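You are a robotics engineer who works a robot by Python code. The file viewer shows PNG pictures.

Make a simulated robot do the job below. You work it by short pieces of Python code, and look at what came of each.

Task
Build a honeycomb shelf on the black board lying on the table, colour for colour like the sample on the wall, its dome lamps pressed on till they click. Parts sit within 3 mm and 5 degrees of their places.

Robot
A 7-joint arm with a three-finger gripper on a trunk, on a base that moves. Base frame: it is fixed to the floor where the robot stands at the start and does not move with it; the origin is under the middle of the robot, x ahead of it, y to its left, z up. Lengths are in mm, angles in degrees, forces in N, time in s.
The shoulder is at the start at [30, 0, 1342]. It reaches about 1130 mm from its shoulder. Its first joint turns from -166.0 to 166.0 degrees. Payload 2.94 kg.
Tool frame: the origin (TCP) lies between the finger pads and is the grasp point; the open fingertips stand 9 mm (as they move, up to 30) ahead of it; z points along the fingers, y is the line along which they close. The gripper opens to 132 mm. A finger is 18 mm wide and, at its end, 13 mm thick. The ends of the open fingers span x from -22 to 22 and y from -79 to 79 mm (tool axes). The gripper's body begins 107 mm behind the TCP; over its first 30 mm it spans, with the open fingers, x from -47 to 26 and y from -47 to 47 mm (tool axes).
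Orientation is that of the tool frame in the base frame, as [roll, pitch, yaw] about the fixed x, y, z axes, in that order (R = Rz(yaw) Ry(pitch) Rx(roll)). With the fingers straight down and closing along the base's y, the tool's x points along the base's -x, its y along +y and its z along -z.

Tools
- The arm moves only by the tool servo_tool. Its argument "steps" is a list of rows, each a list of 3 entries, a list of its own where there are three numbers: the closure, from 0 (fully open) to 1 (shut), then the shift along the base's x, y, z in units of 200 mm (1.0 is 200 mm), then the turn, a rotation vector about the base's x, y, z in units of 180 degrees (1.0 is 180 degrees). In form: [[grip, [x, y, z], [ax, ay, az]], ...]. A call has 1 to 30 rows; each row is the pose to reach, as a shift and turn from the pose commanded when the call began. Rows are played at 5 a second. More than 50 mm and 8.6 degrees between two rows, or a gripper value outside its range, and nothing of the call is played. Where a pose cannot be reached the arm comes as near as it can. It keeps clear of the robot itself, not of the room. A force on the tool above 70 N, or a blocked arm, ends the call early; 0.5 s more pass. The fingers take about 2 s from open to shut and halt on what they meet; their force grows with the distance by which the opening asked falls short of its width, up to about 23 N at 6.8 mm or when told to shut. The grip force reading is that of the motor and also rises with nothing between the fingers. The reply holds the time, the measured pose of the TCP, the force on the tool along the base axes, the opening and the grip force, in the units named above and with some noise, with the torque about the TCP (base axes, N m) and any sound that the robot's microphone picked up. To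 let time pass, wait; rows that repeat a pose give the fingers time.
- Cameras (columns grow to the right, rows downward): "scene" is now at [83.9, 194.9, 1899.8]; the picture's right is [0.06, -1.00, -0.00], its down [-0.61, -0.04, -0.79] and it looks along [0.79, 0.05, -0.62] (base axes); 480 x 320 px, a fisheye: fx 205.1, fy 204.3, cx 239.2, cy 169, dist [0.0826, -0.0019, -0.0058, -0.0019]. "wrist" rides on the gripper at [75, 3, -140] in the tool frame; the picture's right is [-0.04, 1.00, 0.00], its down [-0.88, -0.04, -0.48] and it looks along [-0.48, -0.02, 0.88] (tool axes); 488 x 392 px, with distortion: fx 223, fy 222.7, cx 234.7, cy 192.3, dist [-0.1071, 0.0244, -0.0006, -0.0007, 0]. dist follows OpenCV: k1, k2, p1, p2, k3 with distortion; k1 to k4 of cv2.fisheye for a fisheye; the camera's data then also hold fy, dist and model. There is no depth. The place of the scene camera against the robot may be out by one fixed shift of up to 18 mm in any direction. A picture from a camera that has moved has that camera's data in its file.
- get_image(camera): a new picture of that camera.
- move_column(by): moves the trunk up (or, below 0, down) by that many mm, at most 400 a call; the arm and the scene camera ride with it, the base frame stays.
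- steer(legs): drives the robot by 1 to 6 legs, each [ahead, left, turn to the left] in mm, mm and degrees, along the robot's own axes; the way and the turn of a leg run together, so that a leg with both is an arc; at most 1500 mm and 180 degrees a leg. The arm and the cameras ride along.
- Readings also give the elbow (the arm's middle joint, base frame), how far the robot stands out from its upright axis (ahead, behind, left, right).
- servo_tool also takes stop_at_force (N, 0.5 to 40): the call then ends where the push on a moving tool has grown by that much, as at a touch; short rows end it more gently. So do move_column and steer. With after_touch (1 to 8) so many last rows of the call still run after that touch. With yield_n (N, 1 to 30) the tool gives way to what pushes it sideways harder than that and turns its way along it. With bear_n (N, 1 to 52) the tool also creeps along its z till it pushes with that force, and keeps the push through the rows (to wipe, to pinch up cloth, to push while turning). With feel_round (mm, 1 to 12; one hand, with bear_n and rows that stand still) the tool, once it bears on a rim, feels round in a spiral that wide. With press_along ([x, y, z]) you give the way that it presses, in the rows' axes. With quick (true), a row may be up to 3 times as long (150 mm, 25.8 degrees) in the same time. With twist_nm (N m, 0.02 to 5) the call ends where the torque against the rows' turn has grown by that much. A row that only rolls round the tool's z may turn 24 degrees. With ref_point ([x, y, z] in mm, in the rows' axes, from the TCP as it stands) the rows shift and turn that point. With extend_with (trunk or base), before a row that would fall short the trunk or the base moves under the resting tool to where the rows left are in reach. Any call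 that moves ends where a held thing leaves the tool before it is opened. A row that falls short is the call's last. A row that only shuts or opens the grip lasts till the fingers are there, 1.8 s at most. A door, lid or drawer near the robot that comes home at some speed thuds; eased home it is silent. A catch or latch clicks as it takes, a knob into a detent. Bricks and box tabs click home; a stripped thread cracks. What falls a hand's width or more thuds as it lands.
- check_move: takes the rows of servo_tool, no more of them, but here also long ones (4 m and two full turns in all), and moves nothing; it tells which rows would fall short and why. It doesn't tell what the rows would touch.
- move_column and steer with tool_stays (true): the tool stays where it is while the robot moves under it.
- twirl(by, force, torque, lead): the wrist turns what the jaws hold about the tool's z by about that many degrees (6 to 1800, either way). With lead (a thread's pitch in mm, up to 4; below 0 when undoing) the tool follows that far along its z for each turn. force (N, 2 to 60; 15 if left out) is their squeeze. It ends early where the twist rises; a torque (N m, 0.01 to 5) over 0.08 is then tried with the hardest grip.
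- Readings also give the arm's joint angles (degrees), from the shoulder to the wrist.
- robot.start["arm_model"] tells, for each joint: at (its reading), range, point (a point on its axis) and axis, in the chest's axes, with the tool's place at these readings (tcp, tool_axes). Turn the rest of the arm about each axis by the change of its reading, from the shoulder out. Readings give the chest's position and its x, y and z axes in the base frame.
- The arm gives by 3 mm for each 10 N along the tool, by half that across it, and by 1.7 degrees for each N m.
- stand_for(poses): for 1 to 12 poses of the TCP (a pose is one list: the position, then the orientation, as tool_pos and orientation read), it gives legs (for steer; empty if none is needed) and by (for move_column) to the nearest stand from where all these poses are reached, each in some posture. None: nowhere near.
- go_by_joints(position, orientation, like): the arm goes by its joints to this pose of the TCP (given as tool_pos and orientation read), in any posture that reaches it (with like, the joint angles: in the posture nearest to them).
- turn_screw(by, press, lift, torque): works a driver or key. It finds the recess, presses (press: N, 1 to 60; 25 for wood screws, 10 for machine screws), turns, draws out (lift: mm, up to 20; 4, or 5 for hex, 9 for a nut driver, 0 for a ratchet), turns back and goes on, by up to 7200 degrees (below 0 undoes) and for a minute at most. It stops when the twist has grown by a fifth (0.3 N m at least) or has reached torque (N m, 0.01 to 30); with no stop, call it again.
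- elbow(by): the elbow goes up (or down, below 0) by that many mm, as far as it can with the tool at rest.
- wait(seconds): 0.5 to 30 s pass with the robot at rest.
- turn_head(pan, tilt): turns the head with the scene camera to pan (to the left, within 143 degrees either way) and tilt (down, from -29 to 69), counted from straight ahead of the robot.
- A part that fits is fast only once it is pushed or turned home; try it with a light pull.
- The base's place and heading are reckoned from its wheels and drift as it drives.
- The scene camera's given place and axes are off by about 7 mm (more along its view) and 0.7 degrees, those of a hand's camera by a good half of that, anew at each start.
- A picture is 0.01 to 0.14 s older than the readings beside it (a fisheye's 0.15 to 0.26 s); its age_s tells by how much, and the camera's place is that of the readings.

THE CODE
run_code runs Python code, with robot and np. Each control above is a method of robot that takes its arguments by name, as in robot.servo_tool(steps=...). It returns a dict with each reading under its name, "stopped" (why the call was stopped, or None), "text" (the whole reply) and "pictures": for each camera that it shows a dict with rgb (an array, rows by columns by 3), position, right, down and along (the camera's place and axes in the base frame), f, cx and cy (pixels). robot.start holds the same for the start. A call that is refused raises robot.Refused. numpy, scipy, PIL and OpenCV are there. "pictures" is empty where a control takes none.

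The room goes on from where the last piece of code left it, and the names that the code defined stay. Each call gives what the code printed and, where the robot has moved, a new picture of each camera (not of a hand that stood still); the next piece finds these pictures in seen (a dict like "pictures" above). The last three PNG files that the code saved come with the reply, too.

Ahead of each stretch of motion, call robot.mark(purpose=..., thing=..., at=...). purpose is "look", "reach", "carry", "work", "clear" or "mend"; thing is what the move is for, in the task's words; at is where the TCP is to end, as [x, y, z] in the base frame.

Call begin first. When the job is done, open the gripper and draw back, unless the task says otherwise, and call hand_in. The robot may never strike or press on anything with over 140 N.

Request:
begin()

```text
The code runs in /workdir/runs/start0.
time: 0.0
tool_pos: [461.8, -271.7, 1148.3]
orientation: [180.0, -0.1, -180.0]
ft_force: [0.5, 0.5, -0.8]
torque: [-0.02, -0.01, -0.02]
gripper_width: 132.2
finger_force: 0.1
joint angles: [32.4, 9.4, 29.7, 101.2, 0.1, 39.5, -32.5]
elbow: [207.5, -109.5, 1712.5]
trunk travel left (down, up): [-406.0, 134.0]
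robot x, y, heading: [-4.3, 1.3, -0.1]
stands out: [528.0, 270.0, 274.0, 360.0]
chest position: [5.2, -1.3, 1341.0]
chest axes: [[1.0, 0.0, -0.0037], [0.0, 1.0, 0.001], [0.0037, -0.001, 1.0]]
head pan, tilt: [3.7, 37.8]
at 0 s; pictures: scene, wrist
```

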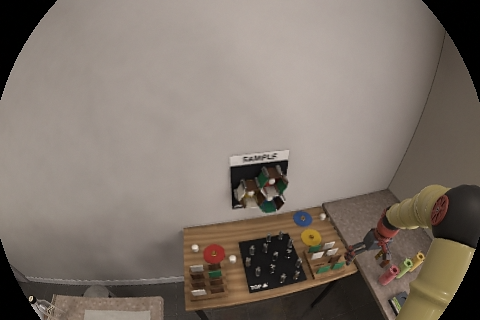

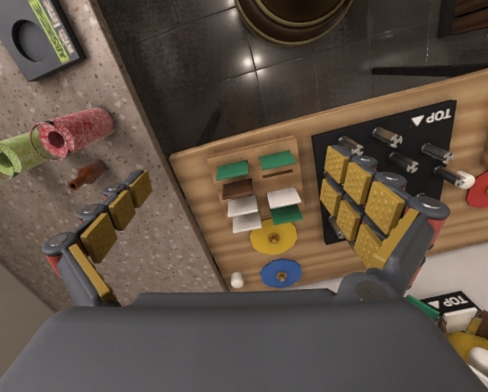

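```python
import numpy as np, cv2
from PIL import Image
print(robot.start.keys())
for k,v in robot.start.items():
    if k!='pictures': print(k, v)
P=robot.start['pictures']
for c in P:
    print(c,{k:(v if k!='rgb' else v.shape) for k,v in P[c].items()})
def crop(p,box,s,name):
    im=Image.fromarray(p['rgb'] if isinstance(p,dict) else p).crop(box)
    im=im.resize((im.width*s,im.height*s),Image.BICUBIC); im.save(name)
crop(P['scene'],(170,130,380,320),5,'a.png')
crop(P['wrist'],(160,60,488,392),3,'b.png')
```

```text
dict_keys(['stopped', 'text', 'time', 'tool_pos', 'orientation', 'ft_force', 'torque', 'gripper_width', 'finger_force', 'joint angles', 'elbow', 'trunk travel left (down, up)', 'robot x, y, heading', 'stands out', 'chest position', 'chest axes', 'head pan, tilt', 'pictures', 'arm_model'])
stopped None
text time: 0.0
tool_pos: [461.8, -271.7, 1148.3]
orientation: [180.0, -0.1, -180.0]
ft_force: [0.5, 0.5, -0.8]
torque: [-0.02, -0.01, -0.02]
gripper_width: 132.2
finger_force: 0.1
joint angles: [32.4, 9.4, 29.7, 101.2, 0.1, 39.5, -32.5]
elbow: [207.5, -109.5, 1712.5]
trunk travel left (down, up): [-406.0, 134.0]
robot x, y, heading: [-4.3, 1.3, -0.1]
stands out: [528.0, 270.0, 274.0, 360.0]
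chest position: [5.2, -1.3, 1341.0]
chest axes: [[1.0, 0.0, -0.0037], [0.0, 1.0, 0.001], [0.0037, -0.001, 1.0]]
head pan, tilt: [3.7, 37.8]
time 0.0
tool_pos [461.8, -271.7, 1148.3]
orientation [180.0, -0.1, -180.0]
ft_force [0.5, 0.5, -0.8]
torque [-0.02, -0.01, -0.02]
gripper_width 132.2
finger_force 0.1
joint angles [32.4, 9.4, 29.7, 101.2, 0.1, 39.5, -32.5]
elbow [207.5, -109.5, 1712.5]
trunk travel left (down, up) [-406.0, 134.0]
robot x, y, heading [-4.3, 1.3, -0.1]
stands out [528.0, 270.0, 274.0, 360.0]
chest position [5.2, -1.3, 1341.0]
chest axes [[1.0, 0.0, -0.0037], [0.0, 1.0, 0.001], [0.0037, -0.001, 1.0]]
head pan, tilt [3.7, 37.8]
arm_model {'at': [32.38, 9.37, 29.75, 101.21, 0.11, 39.54, -32.47], 'range': [[-164.0, 164.0], [-84.0, 118.0], [-26.0, 95.0], [2.0, 147.0], [-164.0, 164.0], [-115.0, 115.0], [-172.0, 172.0]], 'point': [[25.7, 1.2, -176.8], [25.0, 1.4, 1.2], [54.9, -17.9, 221.9], [200.7, -110.5, 369.8], [299.3, -172.9, 295.1], [451.4, -269.1, 79.7], [451.9, -269.2, 9.7]], 'axis': [[0.0037, -0.001, -1.0], [0.5356, 0.8445, 0.0011], [0.5356, 0.8445, 0.0011], [0.5356, 0.8445, 0.0011], [0.542, -0.3427, -0.7673], [0.5369, 0.8437, 0.0024], [0.0064, -0.0013, -1.0]], 'slides': [False, False, False, False, False, False, False], 'tcp': [453.1, -269.5, -188.3], 'tool_axes': [[-1.0, 0.0, -0.0064], [0.0, 1.0, -0.0013], [0.0064, -0.0013, -1.0]]}
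scene {'position': array([  83.9,  194.9, 1899.8]), 'right': array([ 0.0646, -0.9979, -0.0013]), 'down': array([-0.6143, -0.0387, -0.7882]), 'along': array([ 0.7865,  0.0517, -0.6155]), 'f': 205.1, 'cx': 239.2, 'cy': 169.0, 'fy': 204.3, 'dist': array([ 0.0826, -0.0019, -0.0058, -0.0019]), 'model': 'fisheye', 'age_s': 0.172, 'rgb': (320, 480, 3)}
wrist {'position': array([ 388.6, -268. , 1288.7]), 'right': array([ 4.320e-02,  9.991e-01, -6.000e-04]), 'down': array([ 0.8789, -0.0377,  0.4756]), 'along': array([ 0.4751, -0.0211, -0.8797]), 'f': 223.0, 'cx': 234.7, 'cy': 192.3, 'fy': 222.7, 'dist': array([-0.1071,  0.0244, -0.0006, -0.0007,  0.    ]), 'model': 'radial', 'age_s': 0.025, 'rgb': (392, 488, 3)}
at 0 s; pictures: a.png, b.png
```

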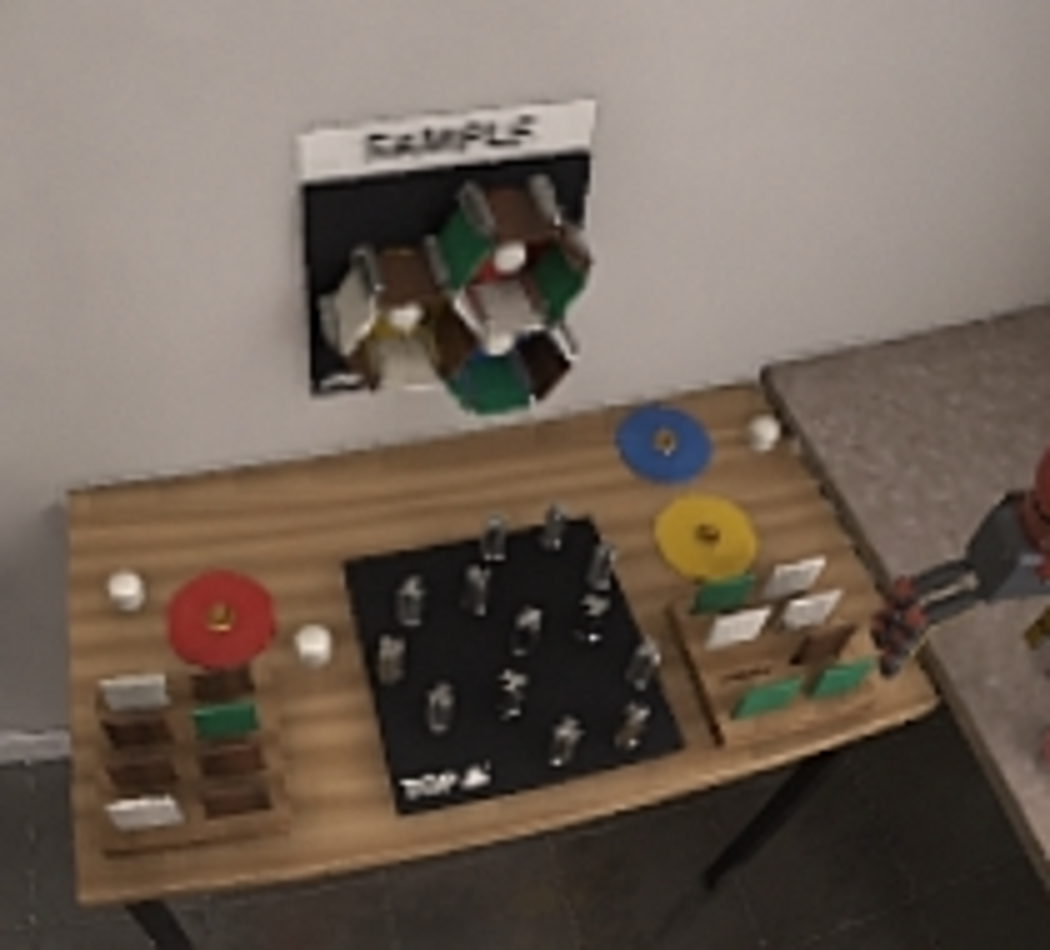

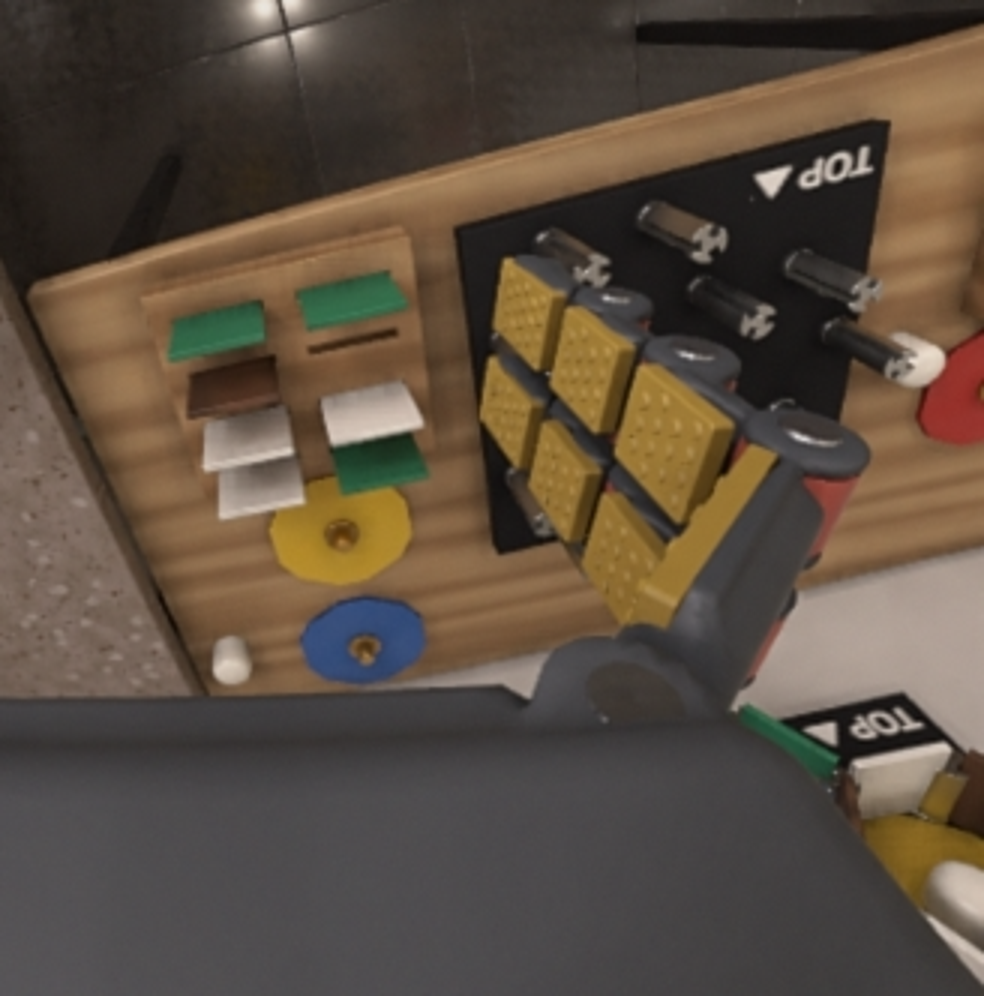

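```python
from scipy.spatial.transform import Rotation as Rot
from scipy.optimize import least_squares
np.set_printoptions(precision=2,suppress=True,linewidth=160)
def KD(p): return np.array([[p['f'],0,p['cx']],[0,p.get('fy',p['f']),p['cy']],[0,0,1.]]), np.array(p['dist'],float)
def Rc(p):
    R=np.array([p['right'],p['down'],p['along']],float).T
    u,s,vt=np.linalg.svd(R); return u@vt
def ray(p,uv):
    uv=np.array(uv,float).reshape(-1,1,2); K,D=KD(p)
    if p['model']=='fisheye': n=cv2.fisheye.undistortPoints(uv,K,D[:4])
    else: n=cv2.undistortPointsIter(uv,K,D,None,None,(3,100,1e-9))
    n=n.reshape(-1,2); d=np.c_[n,np.ones(len(n))]@Rc(p).T
    return d/np.linalg.norm(d,axis=1)[:,None]
def proj(p,X):
    X=np.array(X,float).reshape(-1,3); c=(X-p['position'])@Rc(p); K,D=KD(p)
    if p['model']=='fisheye':
        r=np.hypot(c[:,0],c[:,1]); th=np.arctan2(r,c[:,2]); td=th*(1+D[0]*th**2+D[1]*th**4+D[2]*th**6+D[3]*th**8)
        x=c[:,0]/np.maximum(r,1e-9)*td; y=c[:,1]/np.maximum(r,1e-9)*td
    else:
        a=c[:,0]/c[:,2]; b=c[:,1]/c[:,2]; r2=a*a+b*b; k=1+D[0]*r2+D[1]*r2**2+D[4]*r2**3
        x=a*k+2*D[2]*a*b+D[3]*(r2+2*a*a); y=b*k+D[2]*(r2+2*b*b)+2*D[3]*a*b
    return np.c_[K[0,0]*x+K[0,2],K[1,1]*y+K[1,2]]
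def onz(p,uv,z):
    d=ray(p,uv); t=(z-p['position'][2])/d[:,2]; return p['position']+d*t[:,None]
def tri(obs):
    A=np.zeros((3,3)); b=np.zeros(3)
    for p,uv in obs:
        d=ray(p,uv)[0]; M=np.eye(3)-np.outer(d,d); A+=M; b+=M@p['position']
    X=np.linalg.solve(A,b)
    return X,[float(np.linalg.norm(proj(p,X)[0]-uv)) for p,uv in obs]
S0=P['scene'];W0=P['wrist']
sa=lambda x,y:(170+(x+.5)/5-.5,130+(y+.5)/5-.5)
wb=lambda x,y:(160+(x+.5)/3-.5,60+(y+.5)/3-.5)
for n,a,b in [('board near-left',(398,812),(889,122)),('board near-right',(683,745),(457,228)),('board far right',(592,518),(497,552)),('yellow',(707,535),(341,535)),('blue',(665,441),(365,650)),('lampR',(764,432),(232,660)),('lampM',(313,645),(915,360)),('table nr',(940,705),(30,288))]:
    print(n,tri([(S0,sa(*a)),(W0,wb(*b))]))
```

```text
board near-left (array([435.32, 169.54, 853.26]), [0.04324616044262887, 0.11110994763634345])
board near-right (array([ 502.24, -123.06,  866.75]), [0.6207125134475133, 1.6860573110582622])
board far right (array([792.55, -50.49, 857.48]), [1.2729687356133739, 2.9712571715844227])
yellow (array([ 766.39, -189.07,  858.41]), [1.5453949505393119, 3.7245614969797103])
blue (array([ 917.49, -158.83,  852.46]), [1.4518444935528088, 3.3307260344154015])
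lampR (array([ 924.47, -291.23,  858.14]), [2.212867987170571, 5.202370707891473])
lampM (array([614.82, 269.07, 856.46]), [0.47836104861184486, 1.1046569855441637])
table nr (array([ 500.61, -378.28,  947.54]), [0.10357497138189302, 0.33825144105706617])
at 0 s; pictures: none, as the robot has not moved
```

```python
def avg(cam,n=6):
    ps=[robot.get_image(camera=cam) for _ in range(n)]
    qs=[p['pictures'][cam] for p in ps]
    q=dict(qs[-1]); q['rgb']=np.clip(np.mean([x['rgb'].astype(float) for x in qs],0)+.5,0,255).astype(np.uint8)
    for k in ['position','right','down','along']: q[k]=np.mean([x[k] for x in qs],0)
    q['tool_pos']=np.mean([p['tool_pos'] for p in ps],0) if 'tool_pos' in ps[0] else None
    q['raw']=ps
    return q
S1=avg('scene',8); W1=avg('wrist',6)
print([p['text'] for p in W1['raw'][:2]])
print([p['pictures']['wrist']['position'] for p in W1['raw']])
def planeview(p,O,ux,uy,w,h,res,gamma=1.0):
    gx,gy=np.meshgrid((np.arange(w)-w/2)*res,(h/2-np.arange(h))*res)
    X=np.array(O)+gx[...,None]*np.array(ux)+gy[...,None]*np.array(uy)
    uv=proj(p,X.reshape(-1,3)).reshape(h,w,2).astype(np.float32)
    im=cv2.remap(p['rgb'],uv[...,0],uv[...,1],cv2.INTER_CUBIC)
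    if gamma!=1: im=(255*(im/255.)**gamma).astype(np.uint8)
    return im
Image.fromarray(planeview(S1,(650,50,850),(0,-1,0),(1,0,0),1200,900,1.0,0.8)).save('a.png')
im=Image.fromarray((255*(S1['rgb']/255.)**0.7).astype(np.uint8)).crop((222,145,302,220)).resize((1120,1050),Image.LANCZOS); im.save('b.png')
```

```text
['taken', 'taken']
[array([ 388.6, -268. , 1288.7]), array([ 388.6, -268. , 1288.7]), array([ 388.6, -268. , 1288.7]), array([ 388.6, -268. , 1288.7]), array([ 388.6, -268. , 1288.7]), array([ 388.6, -268. , 1288.7])]
at 0 s; pictures: a.png, b.png
```

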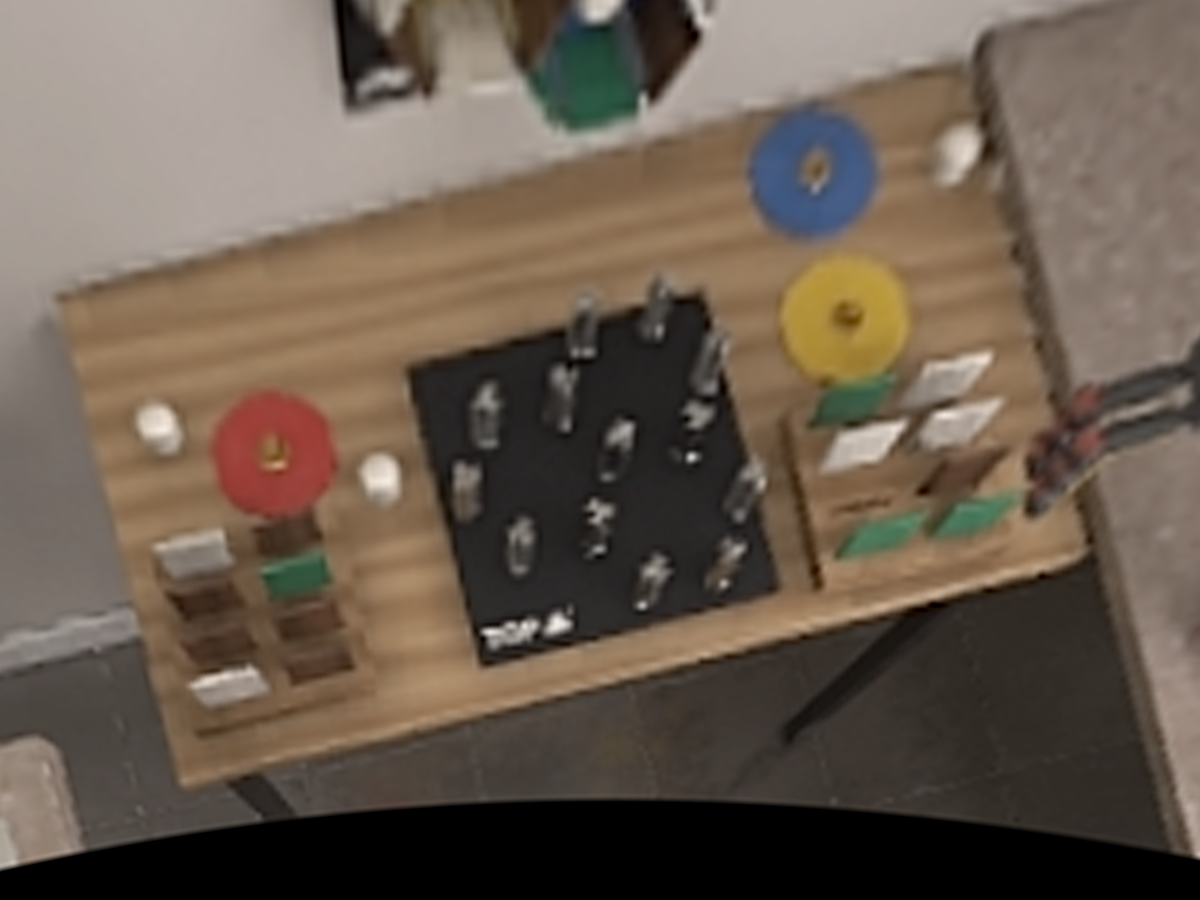

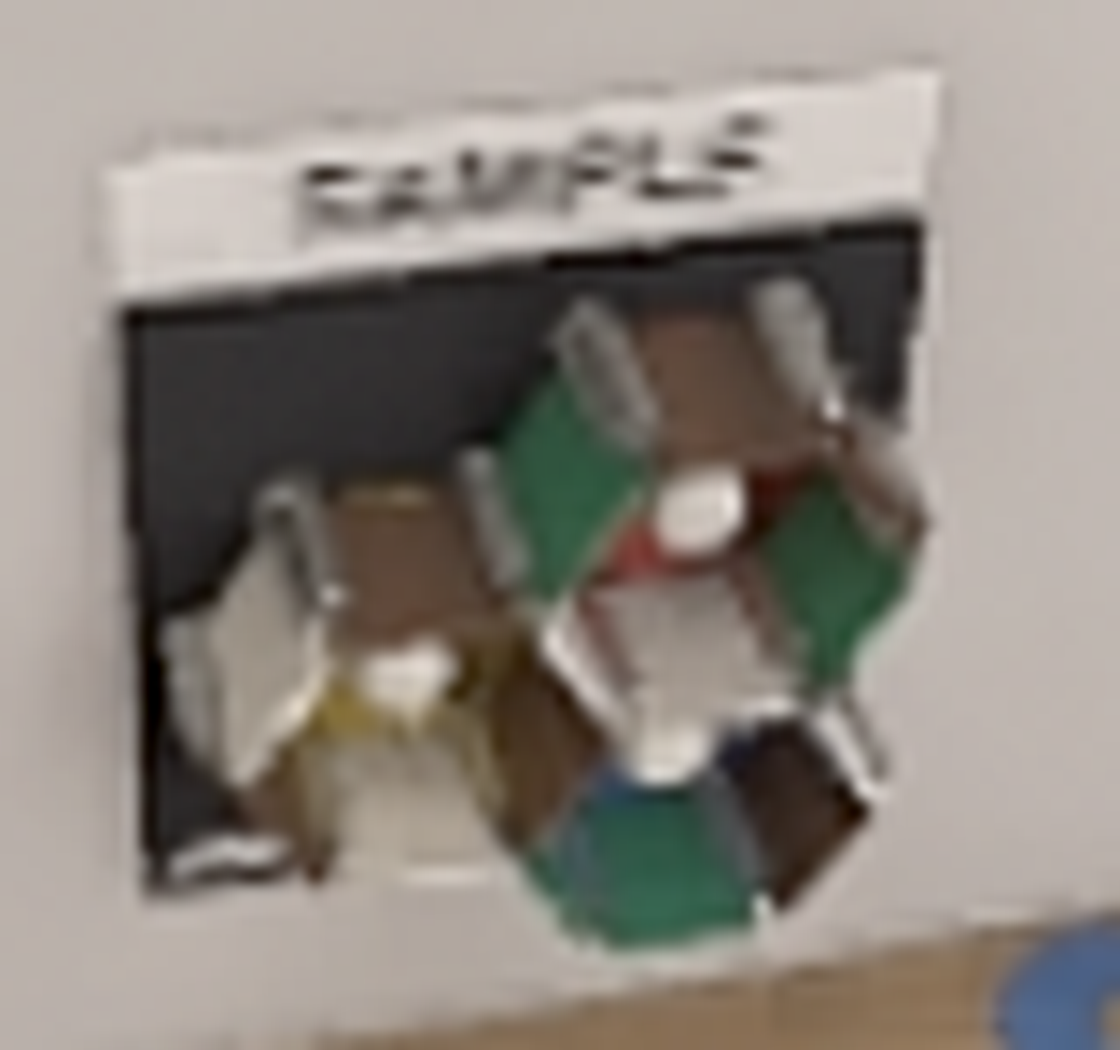

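```python
ang=np.radians(14.2); B0=np.array([621,57.5,850.])
eu=np.array([np.sin(ang),-np.cos(ang),0]); ev=np.array([np.cos(ang),np.sin(ang),0]); ez=np.array([0,0,1.])
pv=lambda x,y:np.array([650+450-y,50-(x-600),850.])
uvw=lambda X:np.array([(X-B0)@eu,(X-B0)@ev,X[2]])
it={'lampL':pv(160,432),'red':pv(275,453),'lampM':pv(380,480),'blue':pv(813,172),'yellow':pv(846,317),'lampR':pv(950,165),'rackL_nl':pv(232,700),'rackR_nr':pv(965,530),'tab_nl':pv(183,787),'tab_fl':pv(55,298),'tab_fr':pv(965,62),'tab_nr':pv(1088,555)}
for k,v in it.items(): print(k,v,uvw(v))
print('robot',uvw(np.zeros(3)))
# sample on wall plane
sb=lambda x,y:(222+(x+.5)/14-.5,145+(y+.5)/14-.5)
for vw in (310,320,330):
    out=[]
    for q in [(120,315),(920,225),(145,895),(105,170),(940,75)]:
        d=ray(S1,sb(*q))[0]; t=(vw-(S1['position']-B0)@ev)/(d@ev); out.append(uvw(S1['position']+t*d))
    print(vw,np.array(out).round(0).tolist())
poses=[[*it[k][:2],z,180,0,180+14.2] for k in ['lampL','blue','lampR','rackL_nl','rackR_nr'] for z in (890,1000)]+[[*(B0+ev*-125+eu*40)[:2],z,180,0,194.2] for z in (900,1020)]
r=robot.stand_for(poses=[[float(a) for a in p] for p in poses]); print(r['text'] if r else r)
```

```text
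lampL [668. 490. 850.] [-407.76  151.66  850.  ]
red [647. 375. 850.] [-301.42  103.09  850.  ]
lampM [620. 270. 850.] [-206.25   51.16  850.  ]
blue [ 928. -163.  850.] [289.07 243.53 850.  ]
yellow [ 783. -196.  850.] [285.49  94.86 850.  ]
lampR [ 935. -300.  850.] [423.6  216.71 850.  ]
rackL_nl [400. 418. 850.] [-403.7  -125.81  850.  ]
rackR_nr [ 570. -315.  850.] [ 348.61 -140.82  850.  ]
tab_nl [313. 467. 850.] [-472.54 -198.14  850.  ]
tab_fl [802. 595. 850.] [-476.68  307.32  850.  ]
tab_fr [1038. -315.  850.] [463.41 312.88 850.  ]
tab_nr [ 545. -438.  850.] [ 461.72 -195.23  850.  ]
robot [ -96.59 -616.13    0.  ]
310 [[-164.0, 310.0, 1286.0], [136.0, 310.0, 1286.0], [-162.0, 310.0, 976.0], [-167.0, 310.0, 1348.0], [134.0, 310.0, 1353.0]]
320 [[-162.0, 320.0, 1278.0], [141.0, 320.0, 1278.0], [-161.0, 320.0, 965.0], [-166.0, 320.0, 1341.0], [139.0, 320.0, 1346.0]]
330 [[-161.0, 330.0, 1270.0], [146.0, 330.0, 1271.0], [-160.0, 330.0, 953.0], [-165.0, 330.0, 1335.0], [144.0, 330.0, 1339.0]]
legs: [[225.0, -75.0, 0.0]]
by: -100.0
at 0 s; pictures: scene, wrist
```

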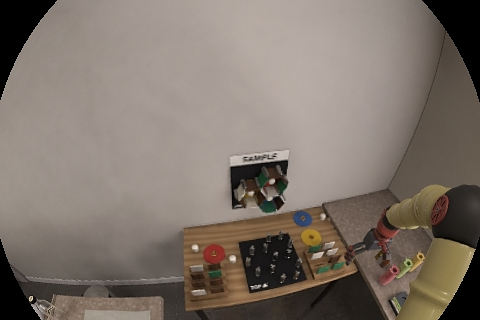

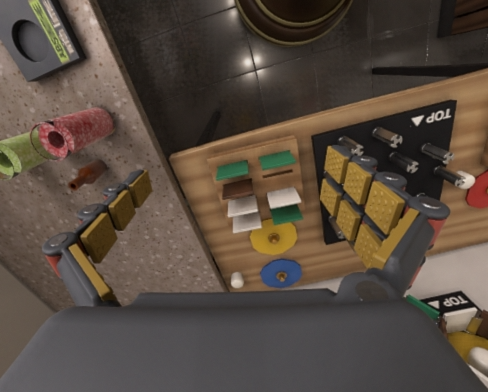

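```python
cur=np.array([461.8,-271.7,1148.3])
def chk(X,yaw=0):
    r=robot.check_move(steps=[[0.0,list(map(float,(np.array(X)-cur)/200)),[0,0,yaw/180]]]); return r['text']
for X in [(700,0,900),(760,0,900),(800,0,900),(840,0,900),(800,0,1050),(860,0,1050),(330,0,900),(280,0,900),(240,0,900),(280,0,1020),(240,0,1020)]:
    print(X,chk(X))
print(onz(W1,[(235,0),(262,33),(295,44),(330,33),(352,0)],300))
print(onz(W1,[(235,0),(262,33),(295,44),(330,33),(352,0)],100))
Image.fromarray((255*(W1['rgb']/255.)**0.6).astype(np.uint8)).resize((1464,1176),Image.BICUBIC).save('a.png')
```

```text
(700, 0, 900) every row is in reach
(760, 0, 900) every row is in reach
(800, 0, 900) every row is in reach
(840, 0, 900) every row is in reach
(800, 0, 1050) every row is in reach
(860, 0, 1050) every row is in reach
(330, 0, 900) every row is in reach
(280, 0, 900) every row is in reach
(240, 0, 900) would fall short: row 1 (row 1: the arm would meet the robot's body; short by 59.0 mm and 0.0 degrees; the last pose is in reach with the trunk moved by -150.0 mm; with extend_with the robot looks for a place from which the rows are in reach)
(280, 0, 1020) every row is in reach
(240, 0, 1020) would fall short: row 1 (row 1: the arm would meet the robot's body; short by 25.0 mm and 0.0 degrees; the last pose is in reach with the trunk moved by -50.0 mm; with extend_with the robot looks for a place from which the rows are in reach)
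[[ 131.93 -255.94  300.  ]
 [ 242.28 -158.6   300.  ]
 [ 282.47  -30.9   300.  ]
 [ 245.3   103.17  300.  ]
 [ 138.08  174.43  300.  ]]
[[  80.01 -253.5   100.  ]
 [ 212.69 -136.47  100.  ]
 [ 261.01   17.06  100.  ]
 [ 216.31  178.25  100.  ]
 [  87.4   263.92  100.  ]]
at 0 s; pictures: scene, wrist, a.png
```

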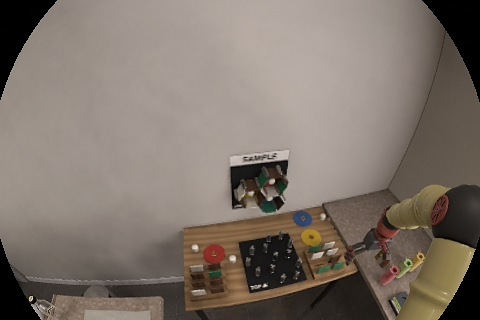

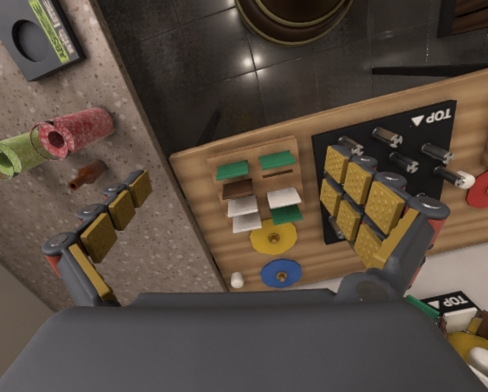

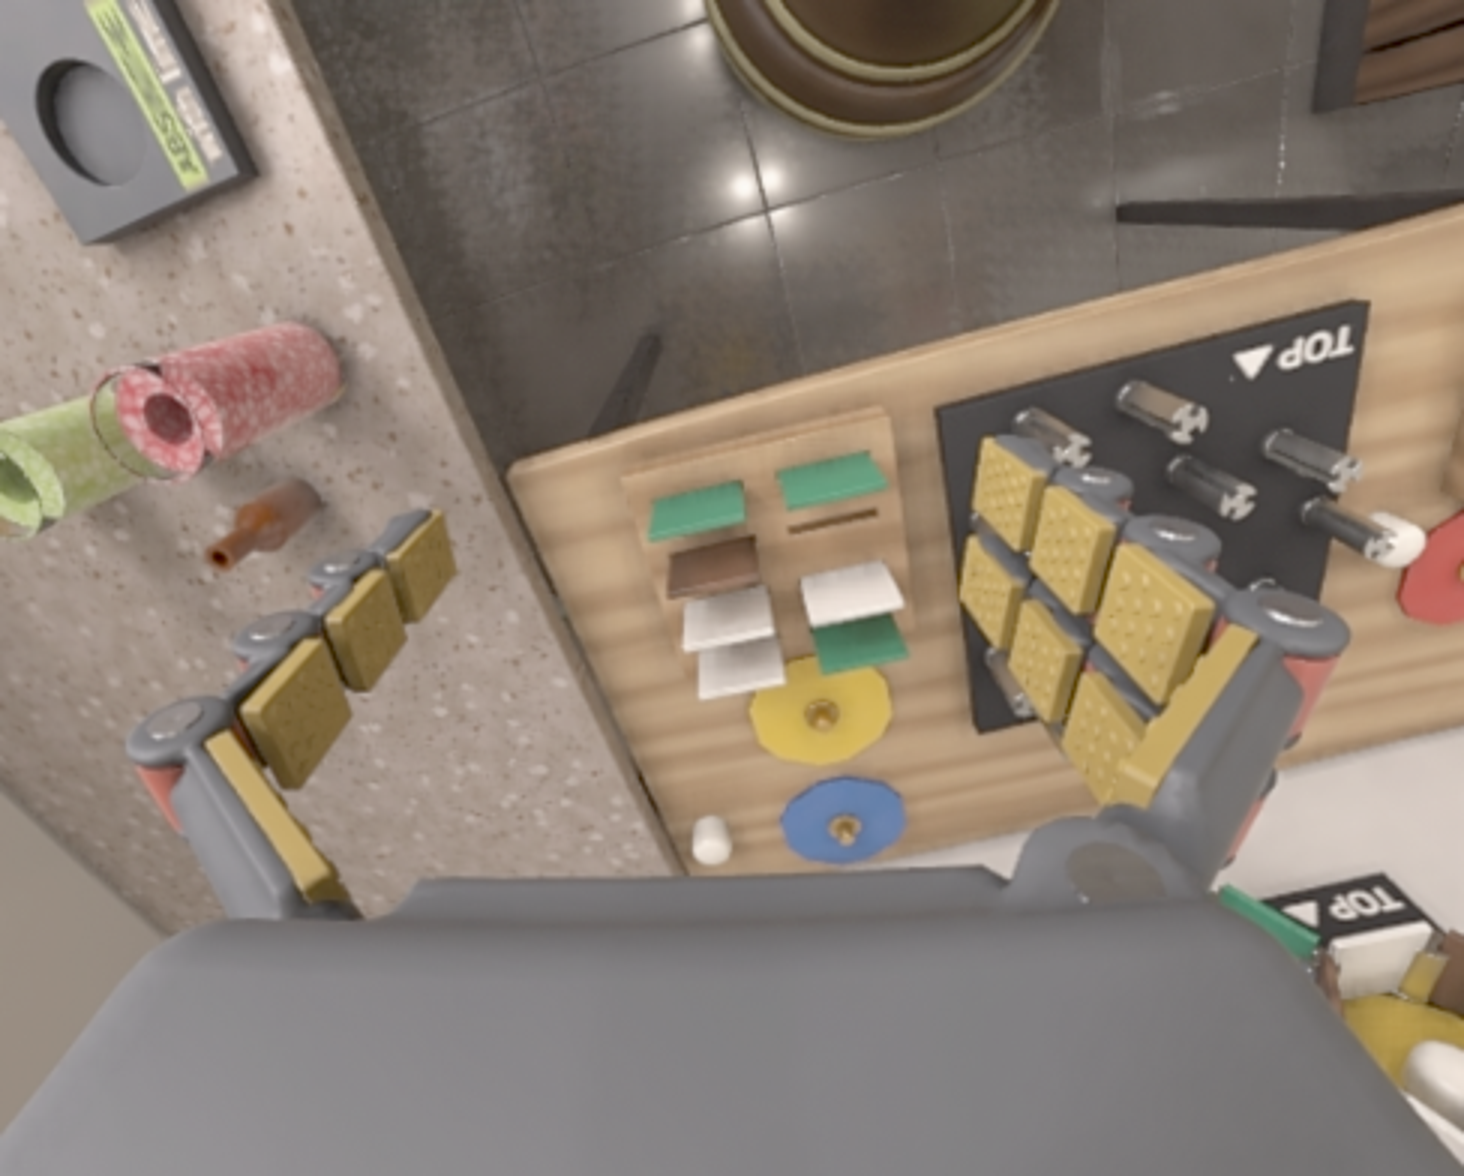

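```python
robot.mark(purpose="reach",thing="yellow back disc of the honeycomb shelf",at=[681,-218,1148])
r=robot.steer(legs=[[162,-90,14.2]]); print(r['text'])
```

```text
time: 2.4
tool_pos: [684.8, -225.1, 1148.2]
orientation: [179.9, -0.2, -166.3]
ft_force: [-0.1, 0.1, 0.3]
torque: [-0.01, 0.03, -0.01]
gripper_width: 132.2
finger_force: 0.0
joint angles: [32.4, 9.5, 29.7, 101.0, 0.1, 39.7, -32.5]
elbow: [400.3, -130.9, 1710.7]
trunk travel left (down, up): [-406.0, 134.0]
robot x, y, heading: [173.3, -69.9, 13.8]
stands out: [530.0, 296.0, 274.0, 361.0]
chest position: [177.4, -71.4, 1340.0]
chest axes: [[0.9714, 0.2373, -0.0043], [-0.2373, 0.9714, 0.0014], [0.0045, -0.0003, 1.0]]
head pan, tilt: [3.7, 37.8]
at 2 s; pictures: scene, wrist
```

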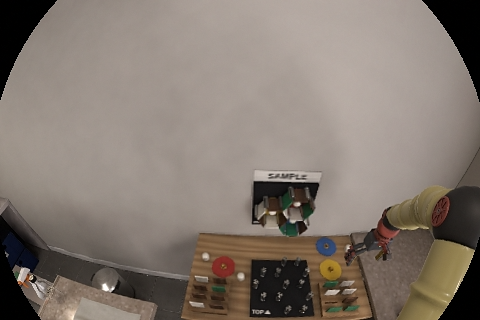

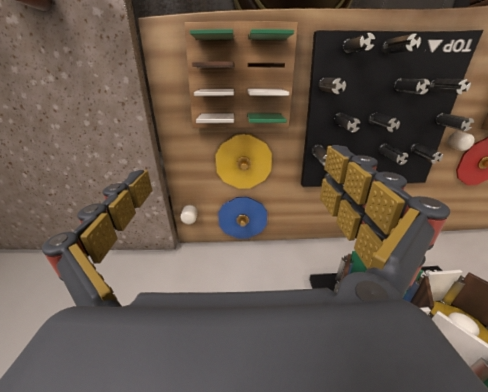

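```python
robot.mark(purpose="look",thing="board, parts and sample",at=[685,-225,1148])
r=robot.turn_head(pan=-20,tilt=58); print(r['text'])
S2=avg('scene',8); W2=avg('wrist',8)
W2['tp']=np.array(r['tool_pos']);W2['ori']=np.array(r['orientation'])
def big(p,name,box=None,s=3,g=0.7):
    im=Image.fromarray((255*(p['rgb']/255.)**g).astype(np.uint8))
    if box: im=im.crop(box)
    im.resize((im.width*s,im.height*s),Image.BICUBIC).save(name)
big(W2,'a.png'); big(S2,'b.png',(110,40,350,260),5)
```

```text
time: 3.7
tool_pos: [684.5, -225.3, 1148.4]
orientation: [179.9, -0.1, -166.3]
ft_force: [-0.8, 0.1, 0.2]
torque: [-0.01, 0.0, -0.01]
gripper_width: 132.2
finger_force: 0.0
joint angles: [32.3, 9.5, 29.7, 101.1, 0.1, 39.7, -32.5]
elbow: [397.7, -130.2, 1711.1]
trunk travel left (down, up): [-406.0, 134.0]
robot x, y, heading: [173.1, -69.9, 13.8]
stands out: [529.0, 296.0, 272.0, 360.0]
chest position: [176.4, -70.3, 1341.9]
chest axes: [[0.9714, 0.2373, -0.0037], [-0.2373, 0.9714, 0.0011], [0.0039, -0.0001, 1.0]]
head pan, tilt: [-19.9, 58.0]
at 4 s; pictures: scene, wrist, a.png, b.png
```

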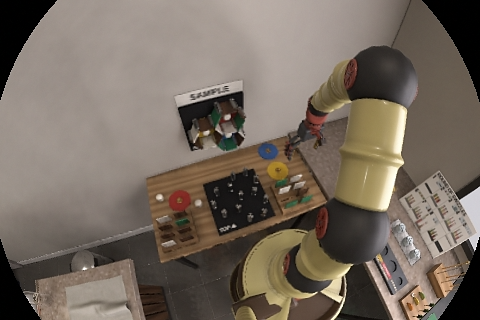

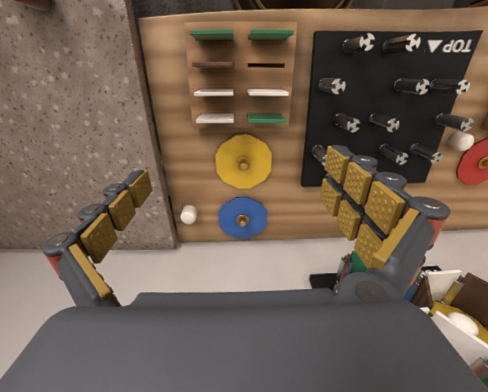

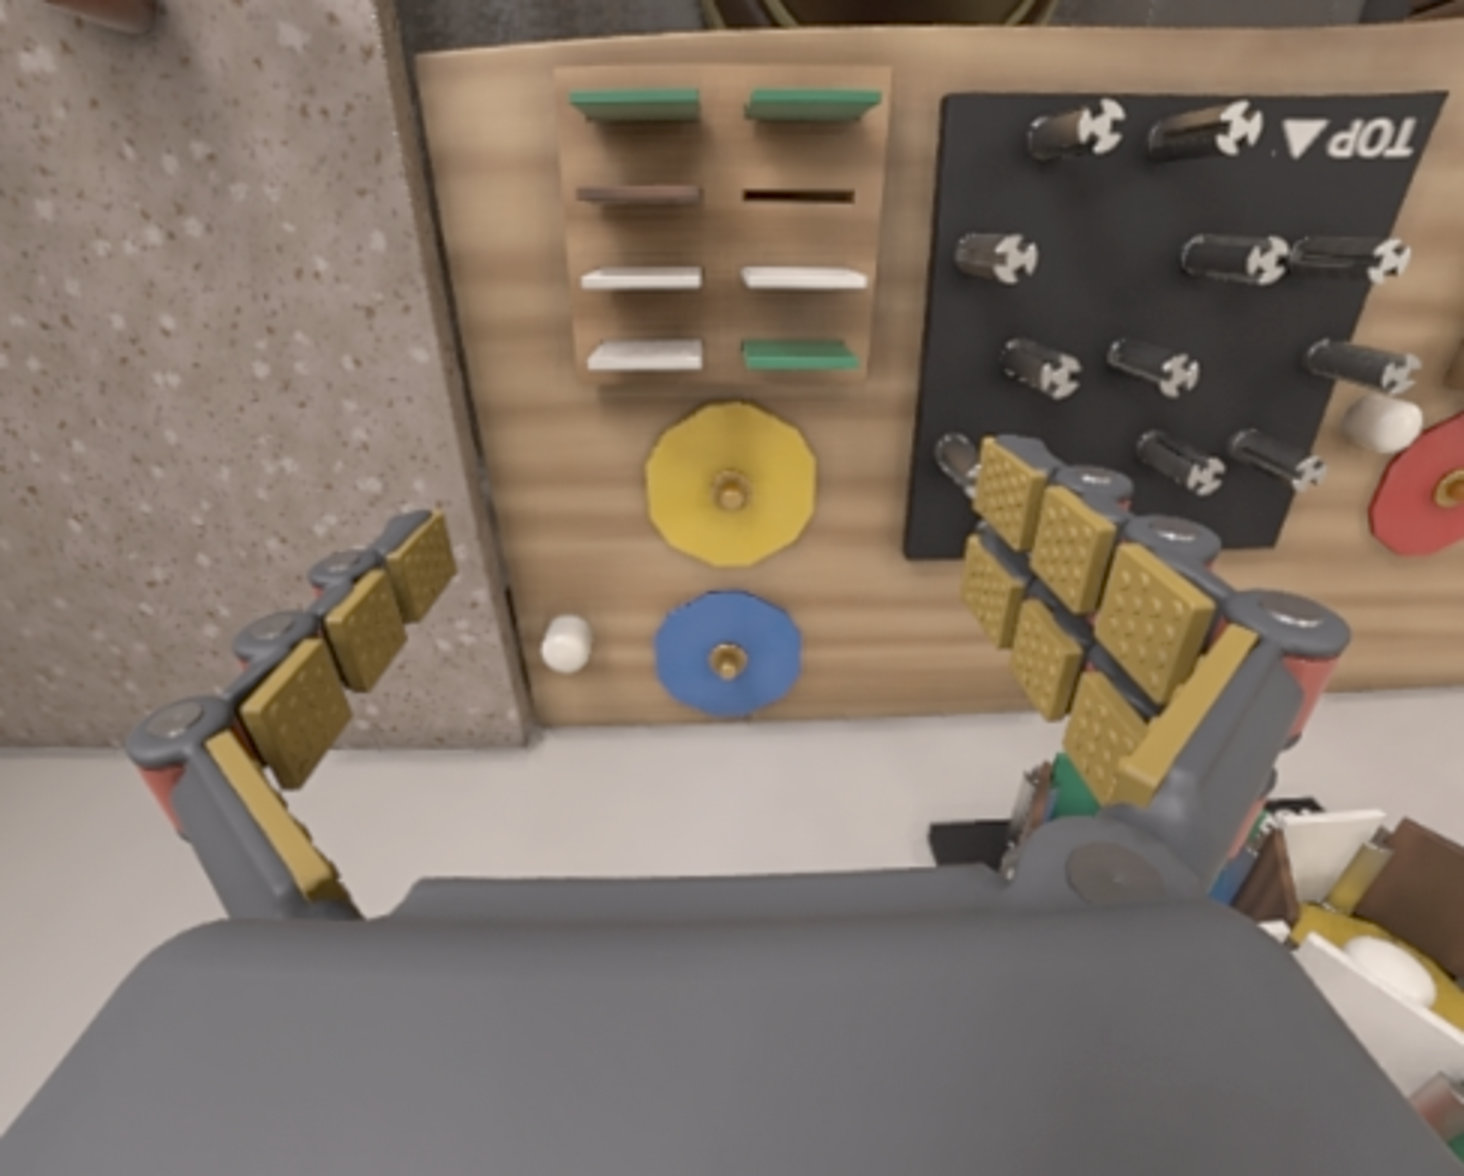

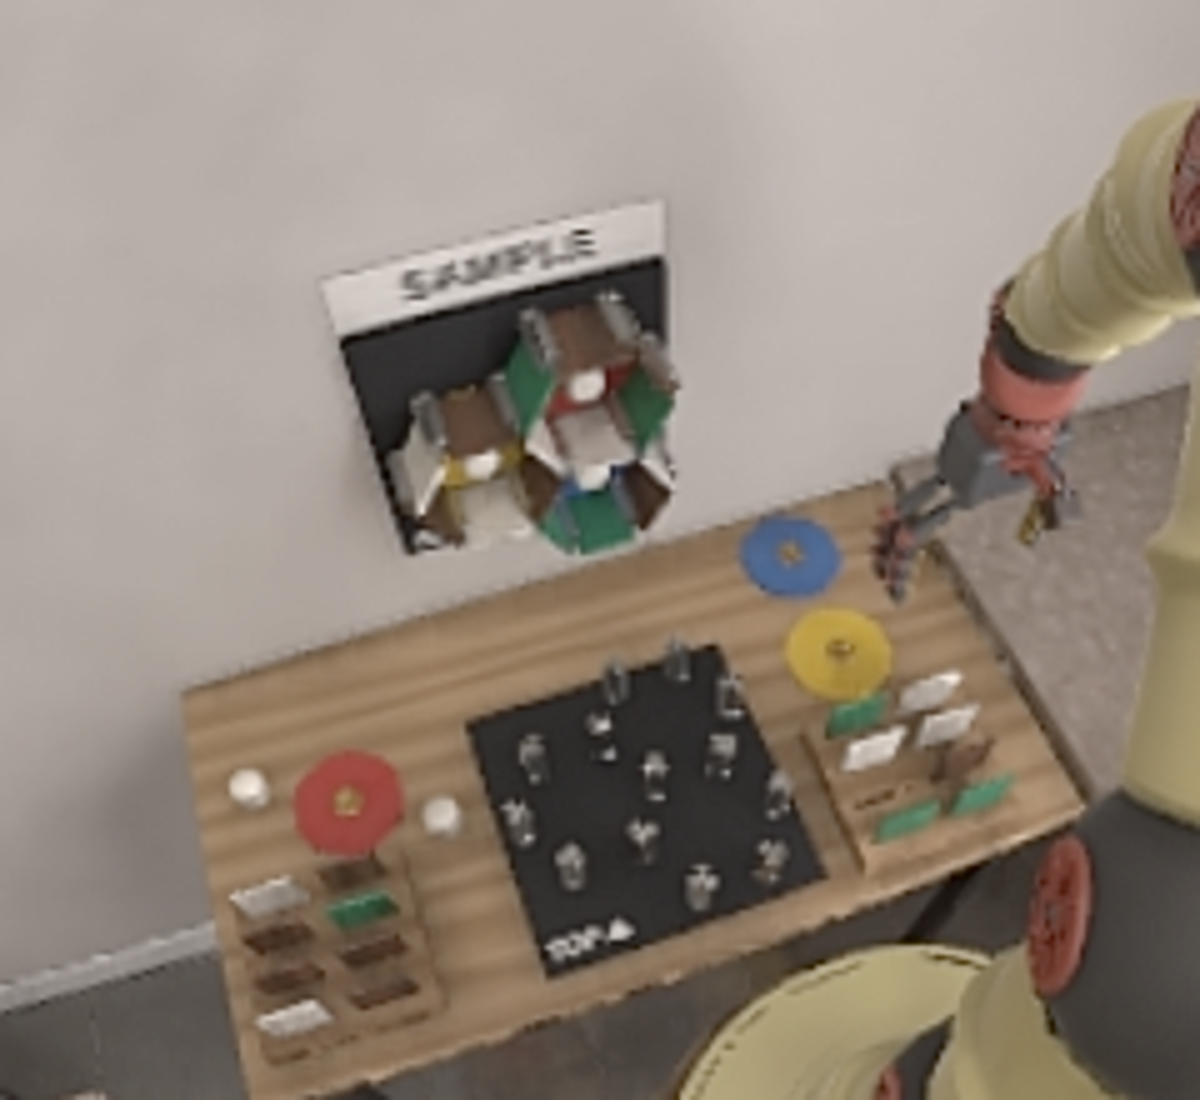

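```python
print([ (p['pictures']['wrist']['position'].tolist(),p['pictures']['wrist']['along'].tolist()) for p in W2['raw'][:4]])
print(W2['raw'][0].keys())
t3=lambda x,y:((x+.5)/3-.5,(y+.5)/3-.5)
for n,a,b in [('b nl',(1368,302),(1447,92)),('b nr',(937,408),(944,96)),('b fr',(977,732),(905,558)),('p1',(1072,445),(1102,125)),('p2',(1188,420),(1238,127)),('p3',(1238,498),(1268,259)),('p4',(1345,472),(1390,260)),('p5',(1380,540),(1400,373)),('ypeg',(823,716),(732,494)),('bpeg',(845,831),(728,665)),('ydisc',(820,708),(731,484)),('bdisc',(843,820),(729,653)),('lampR',(712,848),(566,650)),('rack nr',(623,478),(555,69)),('rack nl',(884,409),(891,67)),('slot a',(790,528),(744,195)),('slot b',(877,513),(854,196)),('white top',(903,603),(867,281)),('white top2',(808,621),(748,280)),('green top',(652,537),(570,98)),('green top2',(745,520),(699,97)),('tab nr',(508,470),(415,55))]:
    X,e=tri([(W1,t3(*a)),(W2,t3(*b))]); print(n,X,uvw(X),np.round(e,2))
big(W2,'a.png',(170,10,320,140),8,0.8); big(W2,'b.png',(290,10,488,200),6,0.6); big(W2,'c.png',(170,120,300,250),8,0.8)
```

```text
[([612.4, -239.5, 1290.0], [0.4646, 0.0926, -0.8806]), ([612.4, -239.5, 1290.0], [0.4646, 0.0926, -0.8806]), ([612.4, -239.5, 1290.0], [0.4646, 0.0926, -0.8806]), ([612.4, -239.5, 1290.0], [0.4646, 0.0926, -0.8806])]
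dict_keys(['stopped', 'text', 'taken', 'pictures'])
b nl [437.16 183.14 838.25] [-166.89 -147.4   838.25] [0.38 0.49]
b nr [ 509.38 -112.88  827.53] [ 137.8  -150.    827.53] [1.03 1.19]
b fr [808.04 -39.32 829.02] [139.74 157.58 829.02] [0.92 1.06]
p1 [516.63 -45.84 895.36] [  74.58 -126.53  895.36] [0.65 0.78]
p2 [500.13  24.16 900.9 ] [   2.67 -125.35  900.9 ] [0.63 0.76]
p3 [553.76  76.99 899.52] [-35.39 -60.41 899.52] [0.64 0.74]
p4 [536.47 148.84 901.45] [-109.28  -59.54  901.45] [0.33 0.39]
p5 [590.51 204.65 896.56] [-150.13    6.54  896.56] [0.38 0.43]
ypeg [ 784.05 -182.36  825.5 ] [272.53  99.23 825.5 ] [0.96 1.16]
bpeg [ 933.61 -153.13  828.89] [280.88 251.39 828.89] [0.88 1.04]
ydisc [ 777.95 -184.53  821.56] [273.13  92.78 821.56] [0.88 1.06]
bdisc [ 927.57 -153.66  819.79] [279.91 245.41 819.79] [0.75 0.89]
lampR [ 933.47 -287.37  844.62] [410.98 218.32 844.62] [0.86 1.07]
rack nr [ 545.63 -334.85  848.45] [ 361.87 -169.32  848.45] [1.33 1.68]
rack nl [ 505.65 -152.29  840.34] [ 175.09 -163.29  840.34] [0.28 0.33]
slot a [ 589.26 -217.94  846.6 ] [259.24 -98.33 846.6 ] [1.17 1.42]
slot b [ 576.75 -156.1   853.42] [196.22 -95.3  853.42] [0.74 0.89]
white top [ 619.75 -147.45  906.67] [198.38 -51.49 906.67] [0.9  1.11]
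white top2 [ 632.78 -210.3   904.08] [262.51 -54.27 904.08] [0.74 0.93]
green top [ 565.34 -312.67  906.02] [ 345.21 -144.77  906.02] [1.79 2.33]
green top2 [ 554.05 -252.33  909.65] [ 283.94 -140.91  909.65] [0.85 1.09]
tab nr [ 546.99 -425.91  815.6 ] [ 450.49 -190.33  815.6 ] [1.48 1.92]
at 4 s; pictures: a.png, b.png, c.png
```

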